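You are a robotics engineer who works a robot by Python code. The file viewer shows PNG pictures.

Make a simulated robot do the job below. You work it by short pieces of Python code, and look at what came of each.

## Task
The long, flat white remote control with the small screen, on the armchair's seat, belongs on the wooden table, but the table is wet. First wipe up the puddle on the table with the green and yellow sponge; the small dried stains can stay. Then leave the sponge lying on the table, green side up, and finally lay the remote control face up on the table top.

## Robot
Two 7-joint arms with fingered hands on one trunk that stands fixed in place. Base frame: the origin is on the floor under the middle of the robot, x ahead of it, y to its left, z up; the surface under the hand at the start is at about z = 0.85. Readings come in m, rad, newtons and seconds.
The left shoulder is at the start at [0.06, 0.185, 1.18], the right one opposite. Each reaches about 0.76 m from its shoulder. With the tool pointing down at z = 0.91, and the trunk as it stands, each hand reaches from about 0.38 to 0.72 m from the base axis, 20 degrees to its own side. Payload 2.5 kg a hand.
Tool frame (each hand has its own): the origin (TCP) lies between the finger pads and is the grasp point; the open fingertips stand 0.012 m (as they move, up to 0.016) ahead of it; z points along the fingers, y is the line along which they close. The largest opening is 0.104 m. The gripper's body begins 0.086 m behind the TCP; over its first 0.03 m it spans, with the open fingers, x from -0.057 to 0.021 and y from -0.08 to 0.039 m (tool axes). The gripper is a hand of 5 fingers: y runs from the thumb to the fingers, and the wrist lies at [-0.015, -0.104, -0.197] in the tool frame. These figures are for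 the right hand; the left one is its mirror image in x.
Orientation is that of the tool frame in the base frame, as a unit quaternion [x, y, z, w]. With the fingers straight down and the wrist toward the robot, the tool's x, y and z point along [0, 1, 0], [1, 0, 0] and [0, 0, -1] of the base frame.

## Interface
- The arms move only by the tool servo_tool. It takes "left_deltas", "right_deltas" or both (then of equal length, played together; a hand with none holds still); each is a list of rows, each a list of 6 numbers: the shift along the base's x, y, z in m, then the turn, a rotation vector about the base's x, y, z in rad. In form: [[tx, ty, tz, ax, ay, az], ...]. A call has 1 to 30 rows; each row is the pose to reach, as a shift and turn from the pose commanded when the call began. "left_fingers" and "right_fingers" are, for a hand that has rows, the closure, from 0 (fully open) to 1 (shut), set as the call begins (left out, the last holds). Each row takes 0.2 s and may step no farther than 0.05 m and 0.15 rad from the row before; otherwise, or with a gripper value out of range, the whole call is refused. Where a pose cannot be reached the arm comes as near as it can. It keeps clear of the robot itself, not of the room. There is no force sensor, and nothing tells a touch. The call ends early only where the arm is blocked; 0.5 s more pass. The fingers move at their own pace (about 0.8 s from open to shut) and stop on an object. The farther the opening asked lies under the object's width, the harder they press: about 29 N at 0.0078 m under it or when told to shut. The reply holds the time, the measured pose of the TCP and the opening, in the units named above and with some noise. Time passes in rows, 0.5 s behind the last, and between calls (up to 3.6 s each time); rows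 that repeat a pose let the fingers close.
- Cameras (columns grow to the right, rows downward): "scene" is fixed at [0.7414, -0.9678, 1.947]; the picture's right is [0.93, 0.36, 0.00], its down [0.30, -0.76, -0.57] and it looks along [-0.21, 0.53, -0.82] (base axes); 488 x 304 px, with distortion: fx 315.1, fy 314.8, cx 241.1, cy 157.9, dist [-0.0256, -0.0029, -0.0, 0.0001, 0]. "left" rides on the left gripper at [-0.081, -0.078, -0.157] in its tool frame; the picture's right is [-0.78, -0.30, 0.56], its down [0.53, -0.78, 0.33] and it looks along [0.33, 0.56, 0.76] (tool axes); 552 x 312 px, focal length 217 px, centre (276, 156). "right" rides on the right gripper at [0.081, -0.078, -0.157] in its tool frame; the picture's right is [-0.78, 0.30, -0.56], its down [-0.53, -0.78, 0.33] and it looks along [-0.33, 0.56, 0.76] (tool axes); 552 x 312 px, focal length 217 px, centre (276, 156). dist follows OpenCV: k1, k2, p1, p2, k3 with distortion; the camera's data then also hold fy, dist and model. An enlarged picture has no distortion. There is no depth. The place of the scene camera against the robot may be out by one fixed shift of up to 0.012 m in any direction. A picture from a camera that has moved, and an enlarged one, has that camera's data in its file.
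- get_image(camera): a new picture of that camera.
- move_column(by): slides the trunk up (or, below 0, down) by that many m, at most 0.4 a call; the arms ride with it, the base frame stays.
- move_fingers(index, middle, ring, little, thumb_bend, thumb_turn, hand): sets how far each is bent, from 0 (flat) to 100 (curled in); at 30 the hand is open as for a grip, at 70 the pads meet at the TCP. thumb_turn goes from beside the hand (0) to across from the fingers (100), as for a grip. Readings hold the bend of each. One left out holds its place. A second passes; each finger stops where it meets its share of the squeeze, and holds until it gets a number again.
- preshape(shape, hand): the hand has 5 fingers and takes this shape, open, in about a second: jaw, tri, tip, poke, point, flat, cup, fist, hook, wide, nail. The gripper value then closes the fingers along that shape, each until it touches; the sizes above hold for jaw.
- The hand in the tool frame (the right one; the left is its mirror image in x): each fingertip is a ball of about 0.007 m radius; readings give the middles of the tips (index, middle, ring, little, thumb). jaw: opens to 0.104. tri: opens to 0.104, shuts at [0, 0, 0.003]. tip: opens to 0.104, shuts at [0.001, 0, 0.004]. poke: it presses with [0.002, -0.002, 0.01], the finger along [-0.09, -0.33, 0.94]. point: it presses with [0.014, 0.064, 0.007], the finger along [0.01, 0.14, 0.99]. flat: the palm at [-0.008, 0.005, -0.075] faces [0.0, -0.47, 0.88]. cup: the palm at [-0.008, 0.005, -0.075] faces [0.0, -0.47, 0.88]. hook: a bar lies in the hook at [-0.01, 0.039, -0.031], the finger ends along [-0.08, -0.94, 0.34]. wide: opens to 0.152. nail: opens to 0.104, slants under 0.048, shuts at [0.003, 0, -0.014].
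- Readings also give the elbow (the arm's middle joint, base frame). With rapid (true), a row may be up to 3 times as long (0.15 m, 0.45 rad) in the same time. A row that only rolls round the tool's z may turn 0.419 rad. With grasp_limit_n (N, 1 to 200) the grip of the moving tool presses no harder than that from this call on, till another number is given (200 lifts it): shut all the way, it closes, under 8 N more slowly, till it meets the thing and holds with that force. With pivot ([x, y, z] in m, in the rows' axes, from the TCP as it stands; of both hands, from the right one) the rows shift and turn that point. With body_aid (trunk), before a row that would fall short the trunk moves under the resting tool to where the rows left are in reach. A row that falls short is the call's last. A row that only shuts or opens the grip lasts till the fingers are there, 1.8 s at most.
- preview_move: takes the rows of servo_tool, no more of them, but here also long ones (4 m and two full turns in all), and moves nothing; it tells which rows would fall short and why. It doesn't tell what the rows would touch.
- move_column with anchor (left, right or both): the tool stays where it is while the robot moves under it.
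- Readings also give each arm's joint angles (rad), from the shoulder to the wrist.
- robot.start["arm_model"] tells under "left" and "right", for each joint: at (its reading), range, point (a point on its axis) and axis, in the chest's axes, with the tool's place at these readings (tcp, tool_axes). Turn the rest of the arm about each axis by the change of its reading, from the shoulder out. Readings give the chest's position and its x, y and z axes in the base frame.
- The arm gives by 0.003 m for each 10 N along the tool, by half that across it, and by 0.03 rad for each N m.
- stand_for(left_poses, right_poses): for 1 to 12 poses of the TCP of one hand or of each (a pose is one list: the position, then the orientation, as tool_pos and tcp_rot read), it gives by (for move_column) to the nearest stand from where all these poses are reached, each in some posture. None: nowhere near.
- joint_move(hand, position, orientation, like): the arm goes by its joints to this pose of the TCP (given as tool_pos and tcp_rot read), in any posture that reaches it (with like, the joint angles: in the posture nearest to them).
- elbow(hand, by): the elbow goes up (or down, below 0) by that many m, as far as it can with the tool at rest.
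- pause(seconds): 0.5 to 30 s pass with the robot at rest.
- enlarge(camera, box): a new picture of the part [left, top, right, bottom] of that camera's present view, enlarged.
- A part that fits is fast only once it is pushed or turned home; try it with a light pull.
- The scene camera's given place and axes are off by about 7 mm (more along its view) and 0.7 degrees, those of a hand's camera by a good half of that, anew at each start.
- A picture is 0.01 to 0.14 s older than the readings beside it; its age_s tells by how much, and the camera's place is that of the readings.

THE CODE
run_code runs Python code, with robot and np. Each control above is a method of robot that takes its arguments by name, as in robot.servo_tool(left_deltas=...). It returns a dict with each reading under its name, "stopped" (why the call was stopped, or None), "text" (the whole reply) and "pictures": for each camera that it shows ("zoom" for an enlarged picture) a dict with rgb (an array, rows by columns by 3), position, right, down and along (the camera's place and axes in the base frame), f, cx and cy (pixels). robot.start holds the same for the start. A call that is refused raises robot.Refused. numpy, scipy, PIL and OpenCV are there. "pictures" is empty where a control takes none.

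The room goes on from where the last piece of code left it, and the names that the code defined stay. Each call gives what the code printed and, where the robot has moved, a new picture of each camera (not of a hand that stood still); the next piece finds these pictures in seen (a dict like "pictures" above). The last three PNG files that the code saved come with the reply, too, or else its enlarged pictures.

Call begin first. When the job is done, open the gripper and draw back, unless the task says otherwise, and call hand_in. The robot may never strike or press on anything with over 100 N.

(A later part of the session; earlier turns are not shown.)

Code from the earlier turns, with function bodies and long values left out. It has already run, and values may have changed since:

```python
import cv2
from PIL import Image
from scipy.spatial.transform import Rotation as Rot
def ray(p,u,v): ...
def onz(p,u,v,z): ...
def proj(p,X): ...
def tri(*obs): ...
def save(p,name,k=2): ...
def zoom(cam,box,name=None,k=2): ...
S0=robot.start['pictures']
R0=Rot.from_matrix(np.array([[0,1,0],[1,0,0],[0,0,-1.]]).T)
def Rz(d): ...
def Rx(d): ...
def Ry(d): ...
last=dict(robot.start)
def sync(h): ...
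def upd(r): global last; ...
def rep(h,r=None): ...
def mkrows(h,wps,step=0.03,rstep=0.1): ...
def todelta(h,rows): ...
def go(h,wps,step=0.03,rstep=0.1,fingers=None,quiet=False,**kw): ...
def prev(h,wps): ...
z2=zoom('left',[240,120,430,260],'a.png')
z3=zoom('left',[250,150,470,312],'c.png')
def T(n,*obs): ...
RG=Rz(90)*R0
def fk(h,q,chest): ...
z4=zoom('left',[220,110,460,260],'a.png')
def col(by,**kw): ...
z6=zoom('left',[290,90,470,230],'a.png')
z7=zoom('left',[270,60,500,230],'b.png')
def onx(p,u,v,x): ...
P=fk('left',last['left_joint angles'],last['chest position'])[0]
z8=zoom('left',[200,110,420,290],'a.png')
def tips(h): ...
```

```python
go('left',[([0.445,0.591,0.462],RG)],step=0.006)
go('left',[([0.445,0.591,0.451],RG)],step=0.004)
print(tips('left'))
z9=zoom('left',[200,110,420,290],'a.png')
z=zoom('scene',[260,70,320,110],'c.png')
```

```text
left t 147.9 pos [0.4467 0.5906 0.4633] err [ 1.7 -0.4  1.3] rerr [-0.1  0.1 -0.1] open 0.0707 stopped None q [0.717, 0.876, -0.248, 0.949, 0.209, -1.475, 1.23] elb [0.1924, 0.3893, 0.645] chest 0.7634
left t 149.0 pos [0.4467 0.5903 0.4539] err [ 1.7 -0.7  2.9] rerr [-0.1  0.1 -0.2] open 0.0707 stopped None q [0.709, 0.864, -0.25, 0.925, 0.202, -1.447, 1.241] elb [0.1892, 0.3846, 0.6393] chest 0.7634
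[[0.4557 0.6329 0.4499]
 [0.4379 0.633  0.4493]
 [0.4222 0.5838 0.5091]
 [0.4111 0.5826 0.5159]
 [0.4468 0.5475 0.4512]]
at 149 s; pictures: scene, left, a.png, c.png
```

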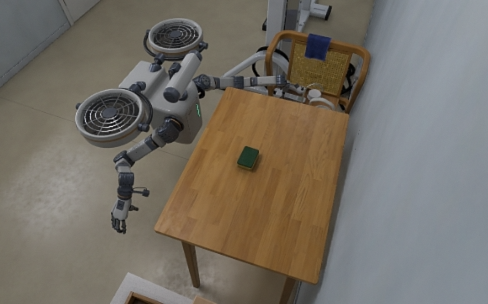

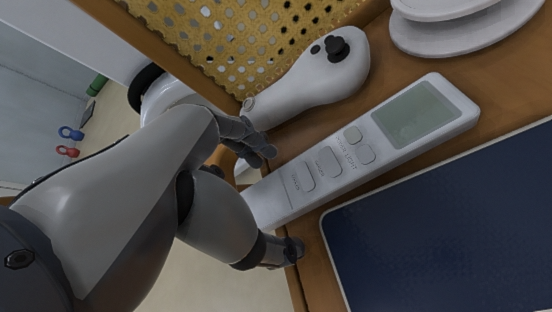

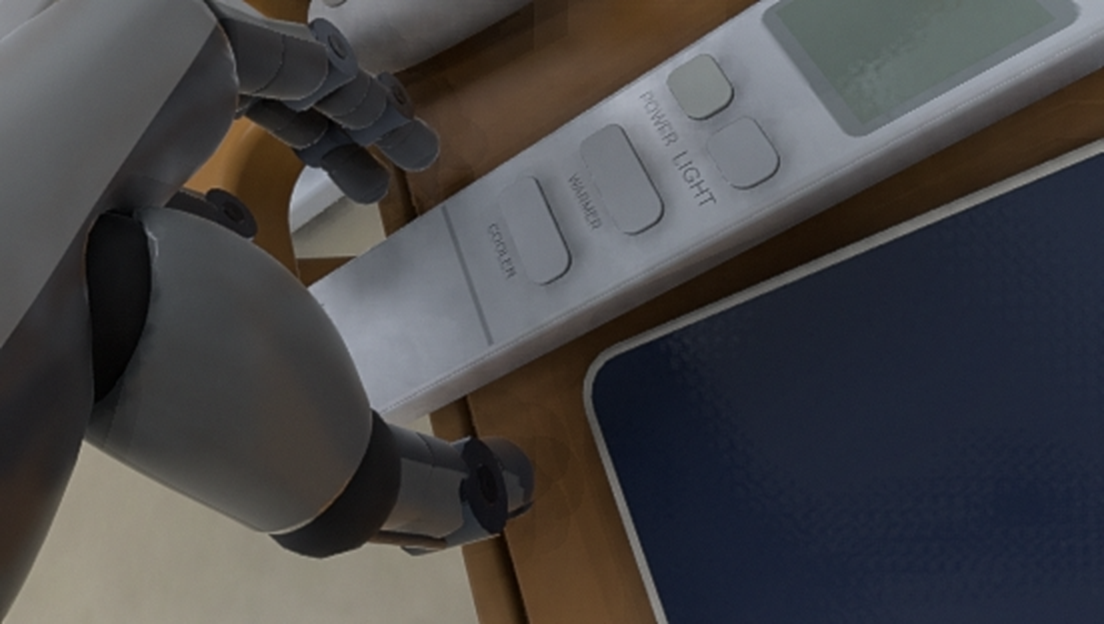

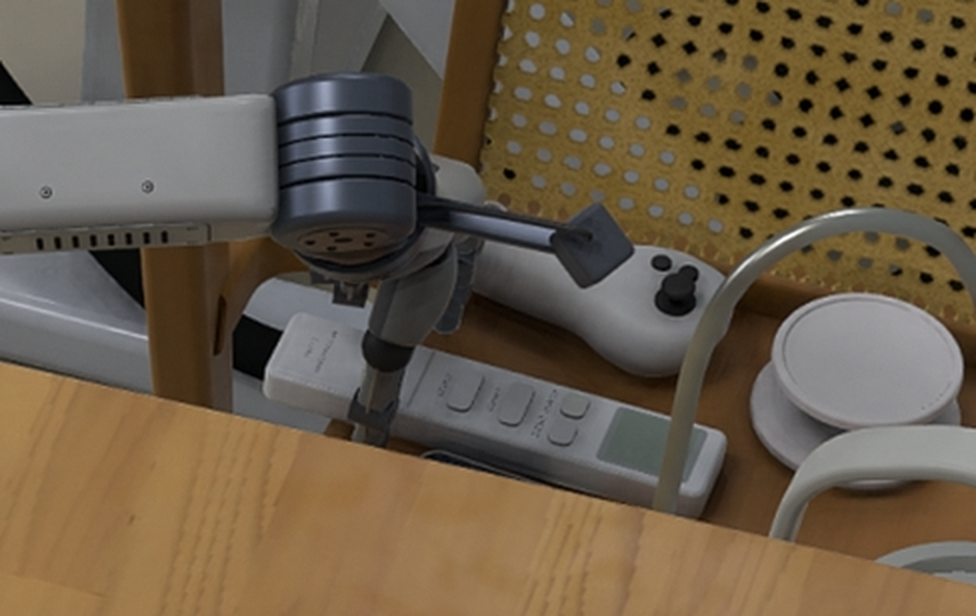

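```python
T('line +y',(z6,311,342),(z7,217,277),(z8,505,246),(z9,443,207))
T('line -y',(z6,344,408),(z7,246,348),(z8,554,371),(z9,491,345))
T('line -y',(z7,246,348),(z9,491,345))
T('line -y',(z8,554,371),(z9,491,345))
T('line -y',(z3,574,372),(z9,491,345))
T('line -y',(z2,697,366),(z9,491,345))
T('groove',(z7,231,397),(z9,465,400))
T('groove',(z3,583,403),(z9,465,400))
for t in tips('left'): print(t,proj(z9,t)*2)
```

```text
line +y [0.4613 0.6081 0.4615] [1.1 1.1 0.4 0.6]
line -y [0.4604 0.5703 0.4624] [1.1 0.5 0.8 0.5]
line -y [0.4617 0.5688 0.4653] [0.1 0.1]
line -y [0.4624 0.5685 0.4662] [0.2 0.2]
line -y [0.4555 0.5732 0.452 ] [0.6 0.6]
line -y [0.4573 0.5721 0.4555] [0.4 0.4]
groove [0.4392 0.5684 0.4413] [0.6 0.6]
groove [0.4341 0.5699 0.4333] [1.6 1.6]
[0.4557 0.6329 0.4499] [423.058  155.8242]
[0.4379 0.633  0.4493] [377.0717 188.998 ]
[0.4222 0.5838 0.5091] [199.6871 335.827 ]
[0.4111 0.5826 0.5159] [135.7928 362.028 ]
[0.4468 0.5475 0.4512] [501.4398 471.7219]
at 149 s; pictures: none, as the robot has not moved
```

```python
go('left',[([0.4455,0.591,0.447],RG)],step=0.003)
z=zoom('left',[200,110,420,290],'a.png')
go('left',[([0.4455,0.591,0.447],RG)]*2,fingers=0.52)
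print(last['left_fingertips'])
go('left',[([0.4455,0.591,0.447],RG)]*5,fingers=1.0,grasp_limit_n=22)
print(last['left_fingertips'])
z10=zoom('left',[200,110,420,290],'b.png')
```

```text
left t 149.7 pos [0.448  0.5917 0.4498] err [2.5 0.7 2.8] rerr [-0.1  0.1 -0.2] open 0.0707 stopped None q [0.705, 0.86, -0.251, 0.916, 0.201, -1.436, 1.244] elb [0.191, 0.3862, 0.6386] chest 0.7634
left t 151.1 pos [0.4479 0.5915 0.4498] err [2.4 0.5 2.8] rerr [-0.1  0.1 -0.2] open 0.0492 stopped None q [0.705, 0.86, -0.251, 0.918, 0.201, -1.436, 1.244] elb [0.191, 0.3862, 0.6386] chest 0.7634
[[-0.0097, 0.032, 0.0041], [0.0093, 0.0319, 0.0045], [0.0246, -0.0067, -0.0551], [0.0362, -0.0071, -0.0613], [0.0, -0.0325, 0.0031]]
left t 153.0 pos [0.448  0.5914 0.4498] err [2.5 0.4 2.8] rerr [-0.1  0.  -0.2] open 0.0354 stopped None q [0.703, 0.86, -0.25, 0.918, 0.201, -1.436, 1.244] elb [0.191, 0.3862, 0.6386] chest 0.7634
[[-0.0084, 0.0248, 0.0037], [0.0083, 0.0269, 0.0039], [0.0257, -0.0058, -0.0634], [0.0359, -0.0075, -0.0696], [0.0002, -0.0261, 0.0034]]
at 153 s; pictures: scene, left, a.png, b.png
```

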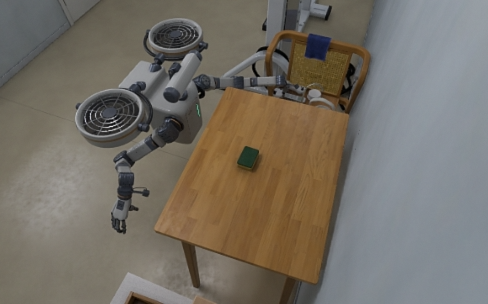

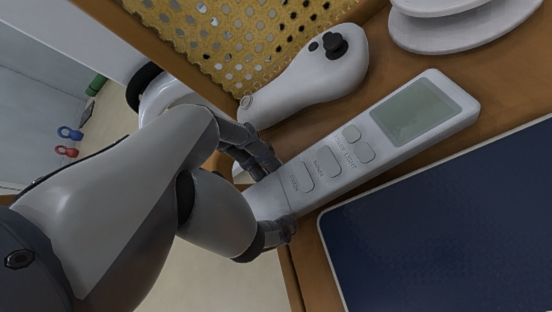

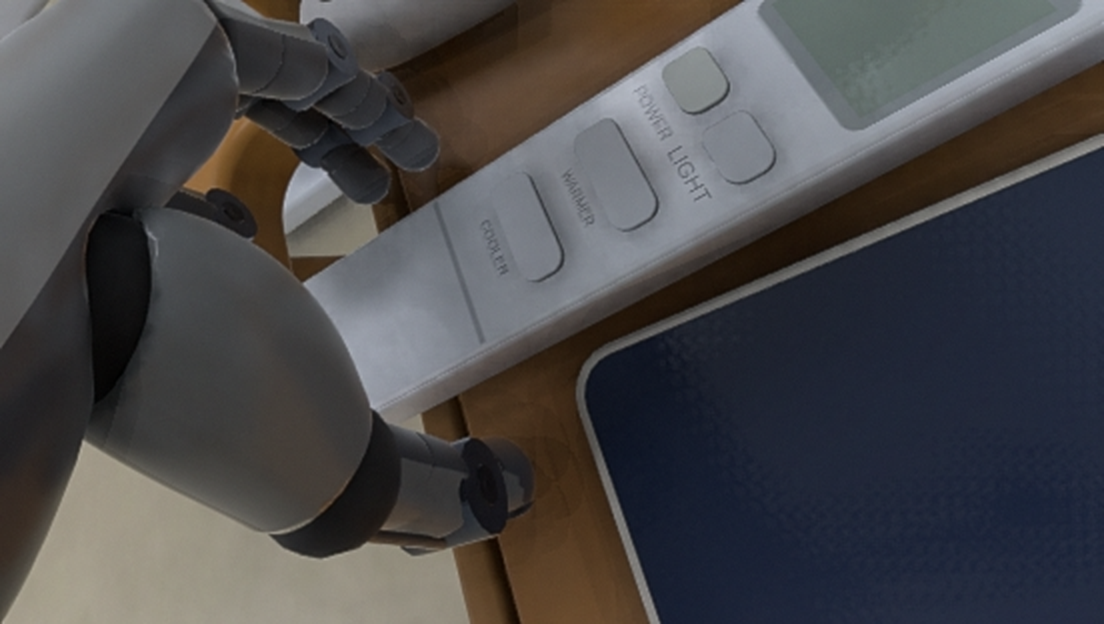

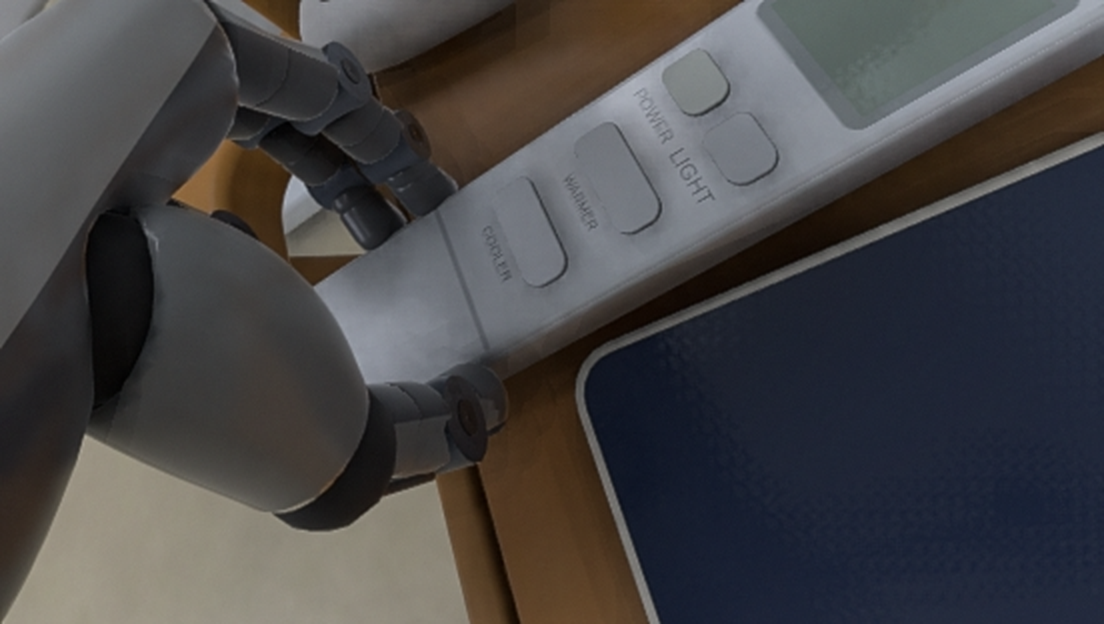

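```python
go('left',[([0.4455,0.591,0.468],RG)],step=0.004)
print(last['left_fingertips'])
z11=zoom('left',[200,110,420,290],'b.png')
z=zoom('scene',[260,70,320,110],'c.png')
```

```text
left t 154.6 pos [0.4458 0.5913 0.4713] err [0.3 0.3 3.3] rerr [-0.1  0.1 -0.2] open 0.035 stopped None q [0.723, 0.881, -0.241, 0.965, 0.208, -1.494, 1.223] elb [0.1916, 0.3892, 0.6462] chest 0.7634
[[-0.0084, 0.0248, 0.0037], [0.0083, 0.0269, 0.0039], [0.0251, -0.0041, -0.0661], [0.0367, -0.0062, -0.0694], [0.0002, -0.0261, 0.0034]]
at 155 s; pictures: scene, left, b.png, c.png
```

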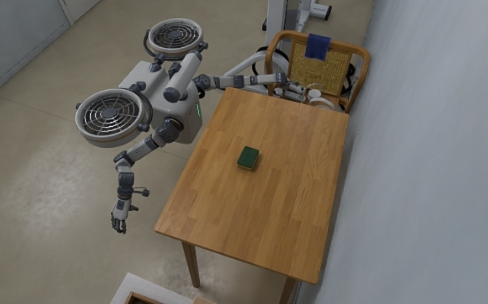

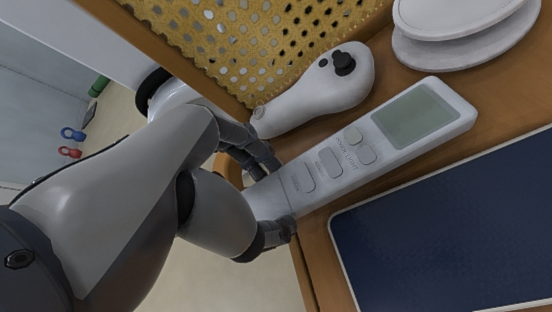

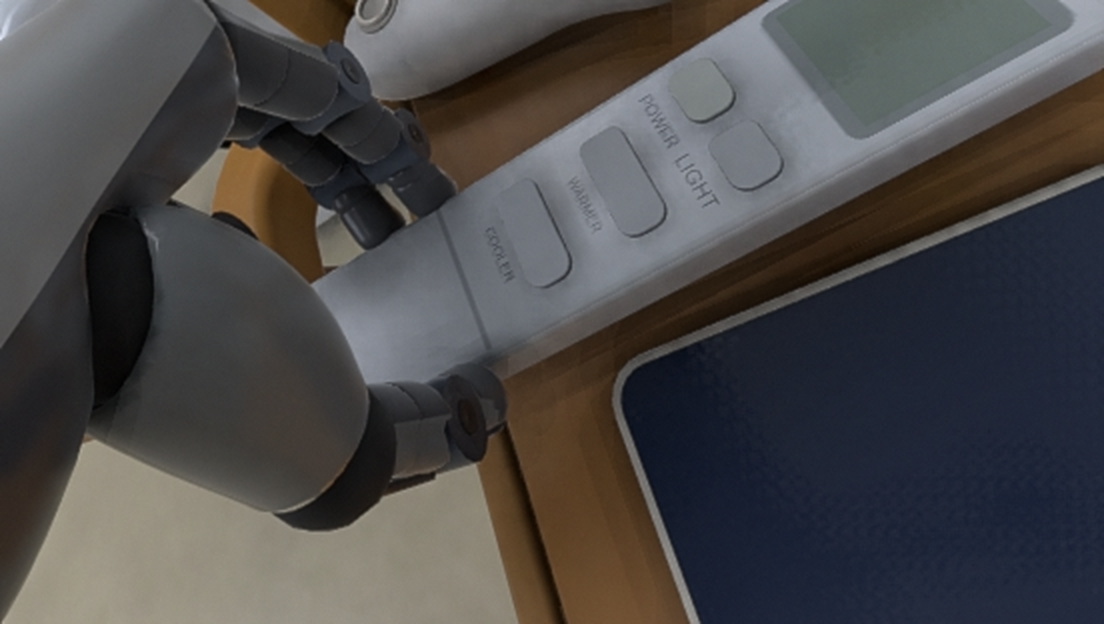

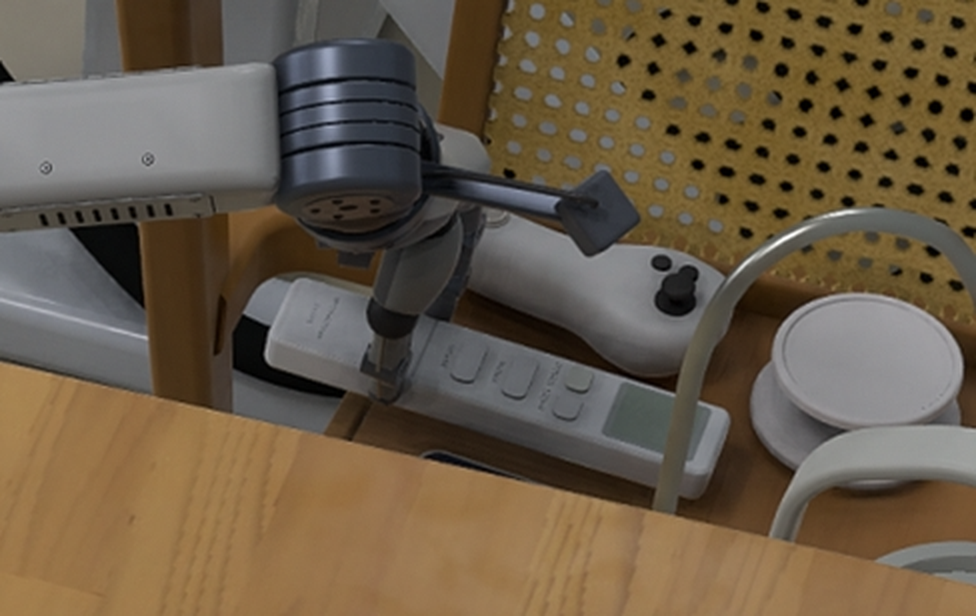

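```python
def scr(p):
    a=p['rgb'].astype(int)
    m=((a[...,1]-a[...,0])>5)&((a[...,1]-a[...,2])>2)&(a[...,1]>55)
    m=cv2.morphologyEx(m.astype(np.uint8),cv2.MORPH_OPEN,np.ones((5,5),np.uint8))
    n,l,st,c=cv2.connectedComponentsWithStats(m)
    i=1+np.argmax(st[1:,4]);return c[i],st[i]
BX=[340,50,500,170]
print(scr(zoom('left',BX)))
go('left',[([0.4455,0.591,0.468],RG)]*3,fingers=1.0,grasp_limit_n=29)
print(scr(zoom('left',BX)))
upd(robot.pause(seconds=3))
print(scr(zoom('left',BX)),last['left_opening'],last['left_fingertips'])
```

```text
(array([275.2911, 158.6447]), array([ 213,   98,  147,  129, 9754], dtype=int32))
left t 155.3 pos [0.4455 0.5913 0.4708] err [0.  0.3 2.8] rerr [-0.1  0.2 -0.2] open 0.0329 stopped None q [0.721, 0.881, -0.241, 0.963, 0.208, -1.494, 1.223] elb [0.1916, 0.3892, 0.6462] chest 0.7634
(array([283.7464, 167.6465]), array([ 215,  107,  139,  128, 9293], dtype=int32))
(array([265.6362, 156.5656]), array([  169,    91,   193,   128, 12305], dtype=int32)) 0.0329 [[-0.0093, 0.0252, 0.0044], [0.0078, 0.0255, 0.0042], [0.0251, -0.0041, -0.0661], [0.0367, -0.0062, -0.0694], [-0.0007, -0.026, 0.0024]]
at 158 s; pictures: scene, 155_zoom.png, 157_zoom.png, 159_zoom.png
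```

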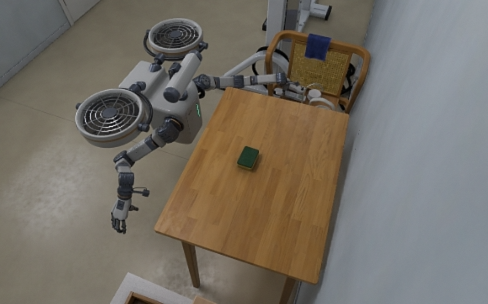

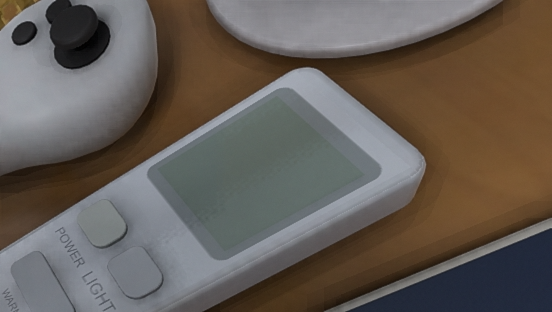

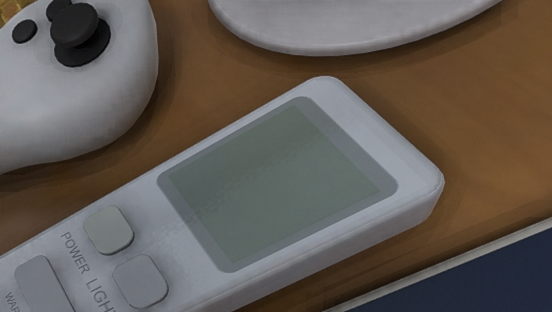

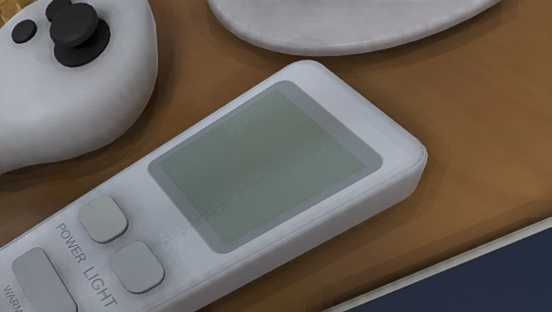

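```python
go('left',[([0.446,0.591,0.495],RG),([0.448,0.55,0.515],RG),([0.45,0.495,0.53],RG)],step=0.008)
print(last['left_fingertips'])
print(scr(zoom('left',BX)))
```

```text
left t 162.3 pos [0.4509 0.4944 0.5319] err [ 0.9 -0.6  1.9] rerr [-0.1  0.2 -0.2] open 0.0329 stopped None q [0.709, 0.857, -0.262, 1.401, 0.213, -1.913, 1.351] elb [0.1942, 0.3862, 0.635] chest 0.7636
[[-0.0093, 0.0252, 0.0044], [0.0078, 0.0255, 0.0042], [0.0251, -0.0041, -0.0661], [0.0367, -0.0062, -0.0694], [-0.0007, -0.026, 0.0024]]
(array([265.2618, 166.5598]), array([  177,    97,   187,   138, 13303], dtype=int32))
at 162 s; pictures: scene, left, 162_zoom.png
```

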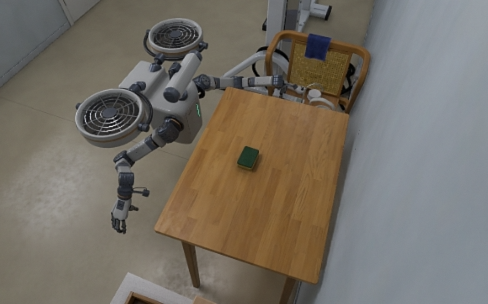

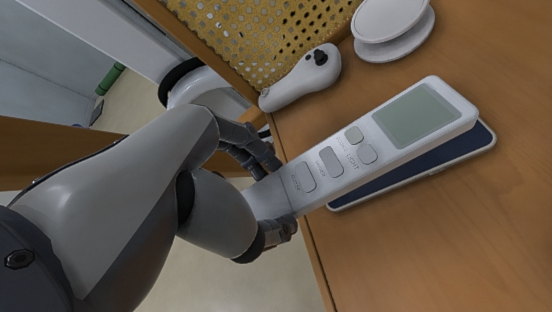

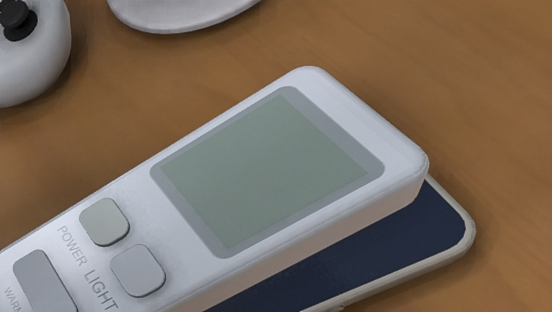

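```python
go('left',[([0.458,0.485,0.53],RG)],step=0.008)
col(0.15)
print(scr(zoom('left',BX)))
col(0.30)
print(scr(zoom('left',BX)))
for yaw in (0,20,45):
    print(yaw);prev('left',[([0.48,0.36,0.97],Rz(60)*R0),([0.50,0.2,0.95],Rz((60+yaw)/2)*R0),([0.50,0.05,0.92],Rz(yaw)*R0),([0.50,0.05,0.865],Rz(yaw)*R0)])
```

```text
left t 162.9 pos [0.4583 0.4847 0.5309] err [ 0.3 -0.3  0.9] rerr [-0.1  0.2 -0.1] open 0.0329 stopped None q [0.737, 0.826, -0.284, 1.393, 0.192, -1.929, 1.361] elb [0.1968, 0.3821, 0.6389] chest 0.7636
left t 165.4 pos [0.4591 0.485  0.6808] err [1.1 0.  0.8] rerr [-0.2  0.1 -0.2] open 0.0328 stopped None q [0.74, 0.831, -0.293, 1.391, 0.201, -1.927, 1.365] elb [0.2011, 0.3826, 0.7899] chest 0.9129
right [0.0517, -0.6, 0.7491]
(array([283.0694, 161.875 ]), array([ 197,  105,  170,  121, 8313], dtype=int32))
left t 169.4 pos [0.4591 0.4837 0.9808] err [ 1.1 -1.3  0.8] rerr [-0.1  0.1 -0.2] open 0.0329 stopped None q [0.742, 0.831, -0.293, 1.389, 0.201, -1.927, 1.365] elb [0.1985, 0.3782, 1.0893] chest 1.2125
right [0.0515, -0.5994, 1.0488]
(array([305.9737, 142.6534]), array([ 269,  124,   79,   43, 1177], dtype=int32))
0
every row is in reach
left fingertips at the last pose, as now bent (base frame): [[0.526, 0.041, 0.863], [0.526, 0.059, 0.863], [0.497, 0.074, 0.933], [0.495, 0.086, 0.937], [0.475, 0.048, 0.864]]
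20
every row is in reach
left fingertips at the last pose, as now bent (base frame): [[0.528, 0.05, 0.863], [0.521, 0.067, 0.863], [0.489, 0.072, 0.933], [0.483, 0.082, 0.937], [0.477, 0.04, 0.864]]
45
every row is in reach
left fingertips at the last pose, as now bent (base frame): [[0.525, 0.061, 0.863], [0.512, 0.074, 0.863], [0.481, 0.064, 0.933], [0.471, 0.071, 0.937], [0.484, 0.03, 0.864]]
at 169 s; pictures: scene, right, left, 166_zoom.png, 168_zoom.png
```

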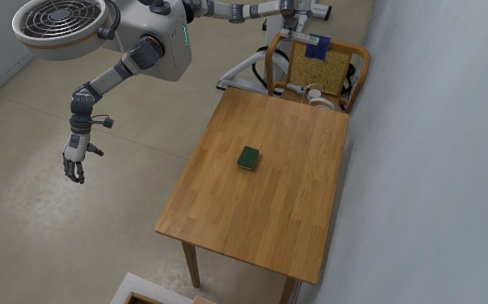

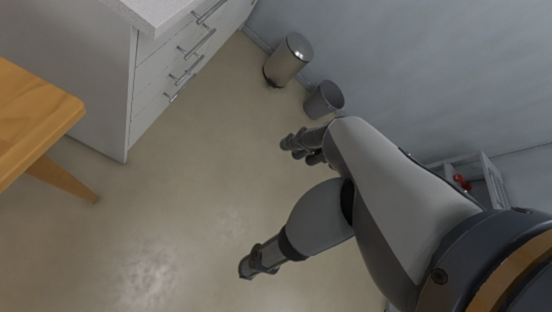

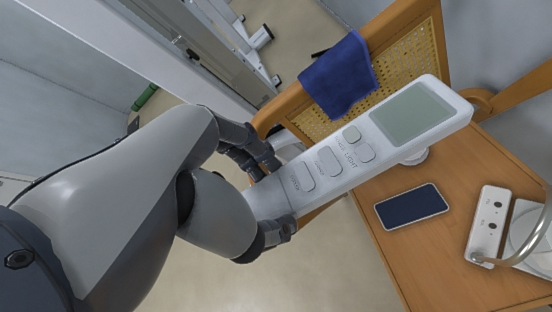

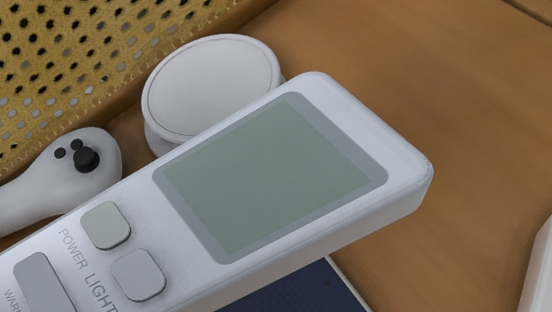

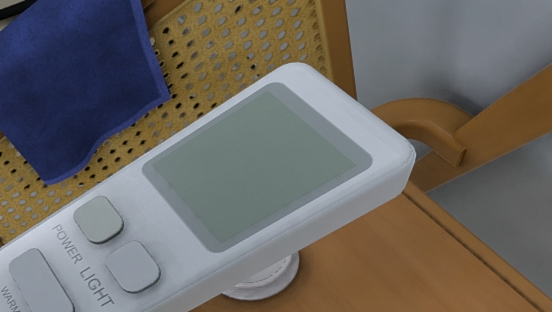

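```python
RP=Rz(20)*R0
go('left',[([0.48,0.36,0.97],Rz(62)*R0),([0.50,0.2,0.95],Rz(40)*R0),([0.51,0.03,0.92],RP)],step=0.016,rstep=0.06)
go('left',[([0.51,0.03,0.885],RP)],step=0.008)
z=zoom('scene',[235,85,315,145],'c.png')
```

```text
left t 176.4 pos [0.5114 0.03   0.9221] err [1.4 0.  2.1] rerr [-0.1  0.1  0.2] open 0.0323 stopped None q [0.812, 0.143, -0.908, 1.581, 0.11, -1.754, 1.169] elb [0.2663, 0.2079, 1.0355] chest 1.2113
left t 177.8 pos [0.5118 0.0306 0.8851] err [1.8 0.6 0.1] rerr [0.  0.  0.2] open 0.0323 stopped None q [0.754, 0.147, -0.934, 1.524, 0.072, -1.656, 1.197] elb [0.2524, 0.2083, 1.026] chest 1.2113
at 178 s; pictures: scene, left, c.png
```

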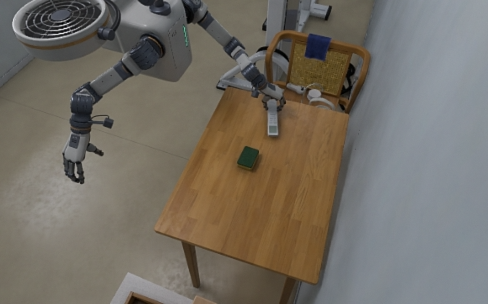

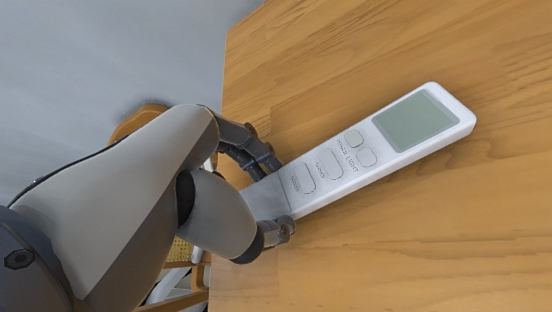

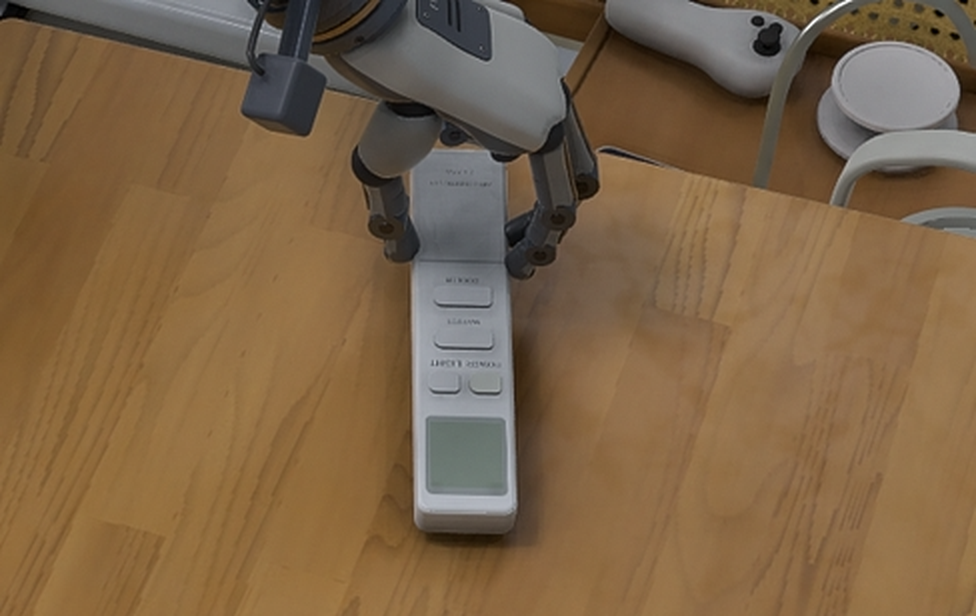

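```python
ims=[]
for zz in (0.877,0.872,0.868,0.865):
    go('left',[([0.51,0.03,zz],RP)],step=0.003)
    ims.append(zoom('left',[230,50,500,250])['rgb'])
Image.fromarray(np.vstack([np.hstack(ims[:2]),np.hstack(ims[2:])])).save('a.png')
```

```text
left t 178.7 pos [0.5124 0.0291 0.8782] err [ 2.4 -0.9  1.2] rerr [-0.3  0.   0.2] open 0.0323 stopped None q [0.742, 0.147, -0.937, 1.508, 0.063, -1.634, 1.203] elb [0.2514, 0.2092, 1.0226] chest 1.2113
left t 179.6 pos [0.5114 0.0302 0.8738] err [1.4 0.2 1.8] rerr [-0.2 -0.   0.2] open 0.0323 stopped None q [0.735, 0.147, -0.941, 1.497, 0.058, -1.616, 1.206] elb [0.2473, 0.2092, 1.0206] chest 1.2113
left t 180.2 pos [0.5121 0.03   0.8702] err [2.1 0.  2.2] rerr [-0.2 -0.   0.2] open 0.0321 stopped None q [0.731, 0.147, -0.942, 1.492, 0.054, -1.607, 1.21] elb [0.2498, 0.2091, 1.0184] chest 1.2113
left t 180.7 pos [0.5116 0.0298 0.8699] err [ 1.6 -0.2  4.9] rerr [-0.2 -0.3  0.2] open 0.032 stopped None q [0.728, 0.147, -0.942, 1.489, 0.051, -1.6, 1.211] elb [0.2491, 0.2111, 1.0181] chest 1.2117
at 181 s; pictures: scene, left, a.png
```

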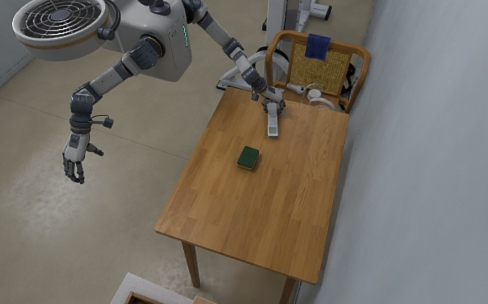

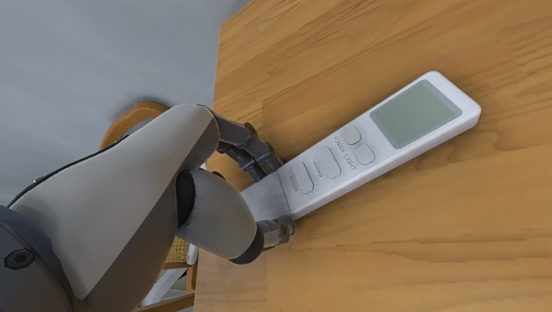

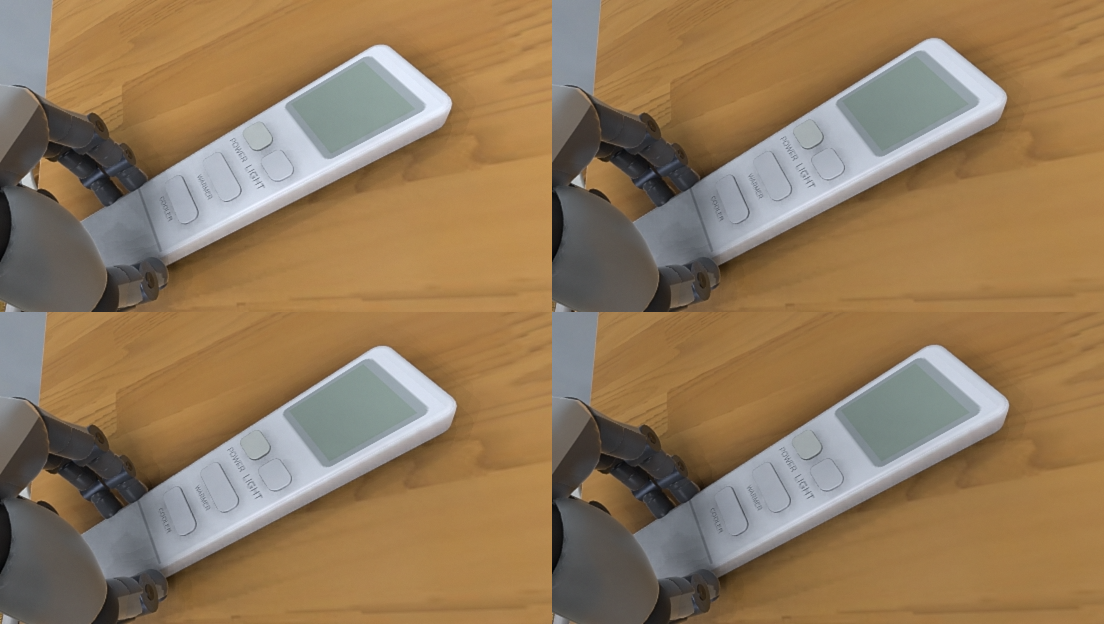

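```python
go('left',[([0.51,0.03,0.867],RP)]*2,step=0.003)
go('left',[([0.51,0.03,0.867],RP)]*3,fingers=0.5)
go('left',[([0.51,0.03,0.867],RP)]*2,fingers=0.15)
go('left',[([0.51,0.03,0.90],RP)],step=0.008)
go('left',[([0.50,0.04,0.98],RP),([0.44,0.20,1.06],Rz(10)*R0)],step=0.025,fingers=0.0)
z=zoom('scene',[200,80,340,180],'a.png')
```

```text
left t 181.1 pos [0.5116 0.0301 0.8701] err [1.6 0.1 3.1] rerr [-0.1 -0.2  0.3] open 0.0316 stopped None q [0.728, 0.147, -0.942, 1.489, 0.051, -1.604, 1.21] elb [0.2491, 0.2111, 1.0181] chest 1.2116
left t 182.8 pos [0.5116 0.0297 0.8699] err [ 1.6 -0.3  2.9] rerr [-0.2 -0.   0.2] open 0.0521 stopped None q [0.73, 0.145, -0.942, 1.487, 0.052, -1.604, 1.208] elb [0.2491, 0.2111, 1.0181] chest 1.2116
left t 183.8 pos [0.5116 0.0298 0.8698] err [ 1.6 -0.2  2.8] rerr [-0.2 -0.   0.2] open 0.0881 stopped None q [0.73, 0.145, -0.942, 1.487, 0.052, -1.604, 1.208] elb [0.2491, 0.2111, 1.0181] chest 1.2116
left t 185.2 pos [0.51   0.0289 0.9025] err [ 0.  -1.1  2.5] rerr [-0.2 -0.   0.2] open 0.0881 stopped None q [0.778, 0.15, -0.929, 1.553, 0.093, -1.696, 1.192] elb [0.2582, 0.2085, 1.0305] chest 1.2136
left t 188.0 pos [0.4435 0.199  1.0626] err [ 3.5 -1.   2.6] rerr [-0.1 -0.1  0.1] open 0.1038 stopped None q [0.991, 0.901, -0.682, 2.185, 0.86, -1.829, 1.028] elb [0.2154, 0.3899, 1.1279] chest 1.2136
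at 188 s; pictures: scene, left, a.png
```

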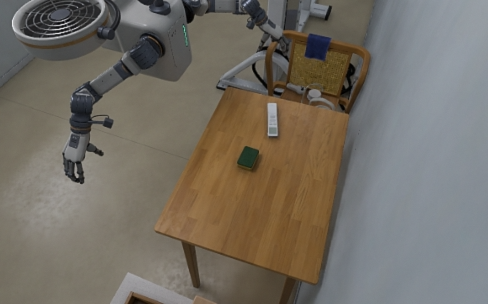

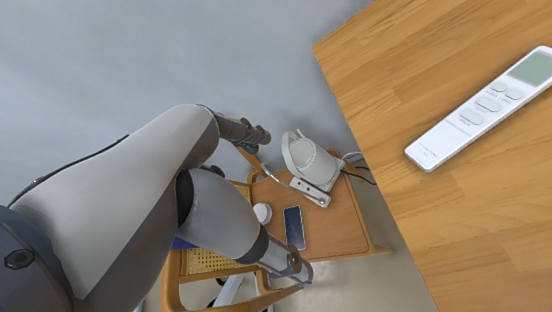

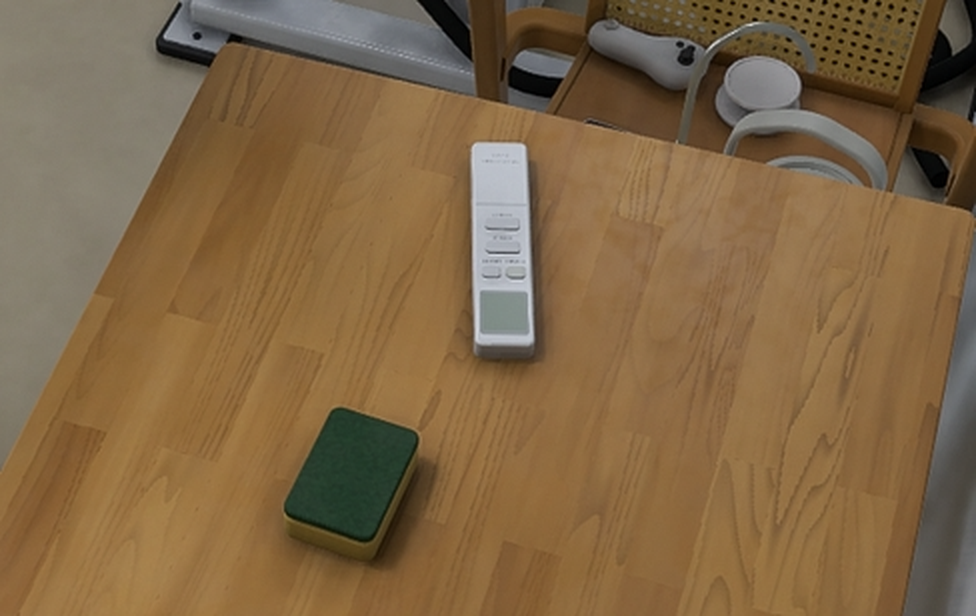

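```python
upd(robot.pause(seconds=2))
z=zoom('scene',[210,80,290,140],'a.png')
p=robot.get_image(camera='scene')['pictures']['scene']
d=np.abs(p['rgb'].astype(int)-S0['scene']['rgb'].astype(int)).max(2)
im=np.hstack([S0['scene']['rgb'][0:200,180:400],p['rgb'][0:200,180:400],np.repeat(np.clip(d*4,0,255).astype(np.uint8)[0:200,180:400,None],3,2)])
Image.fromarray(im).resize((1320,400),Image.LANCZOS).save('b.png')
print(last['left_tool_pos'],last['left_opening'],last['right_tool_pos'],last['right_opening'])
```

```text
[0.4437, 0.1988, 1.0623] 0.1038 [0.0515, -0.5995, 1.049] 0.0988
at 190 s; pictures: scene, a.png, b.png
```

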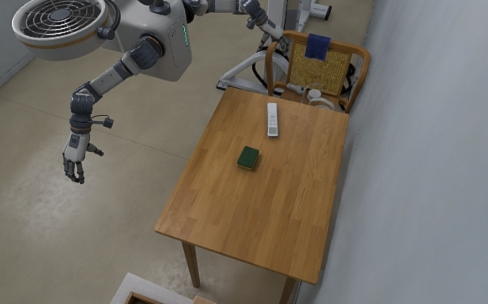

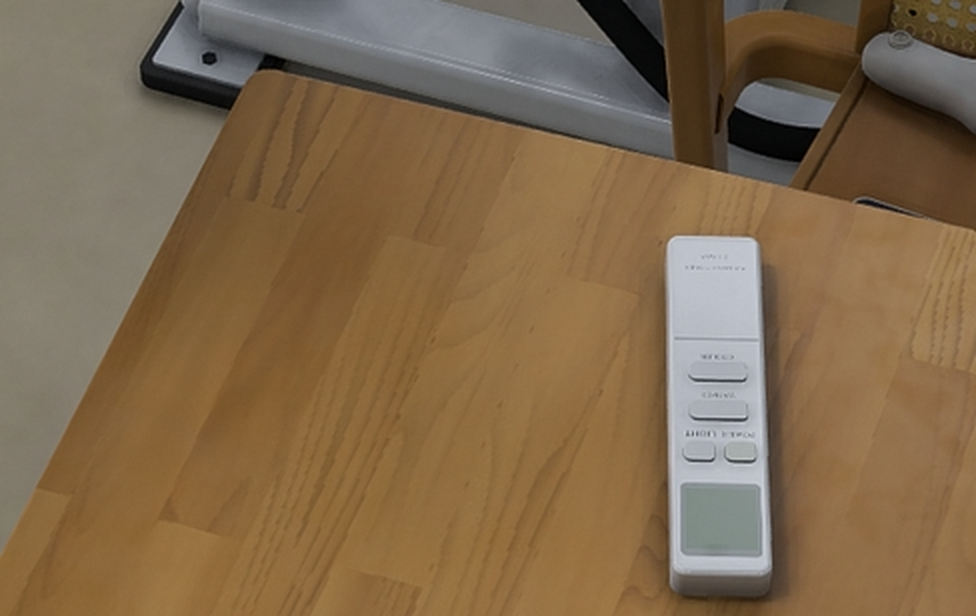

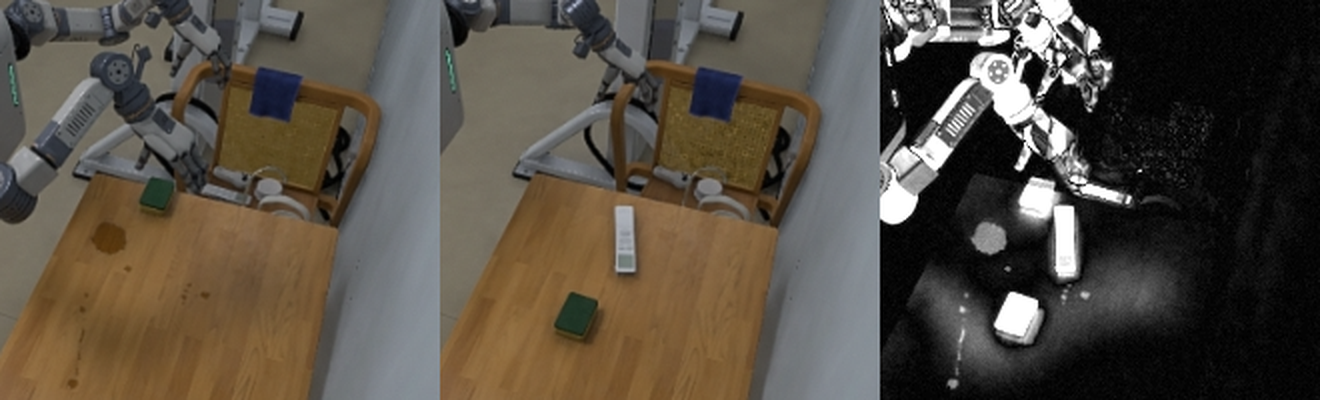

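Request:
hand_in()

```text
Handed in.
```

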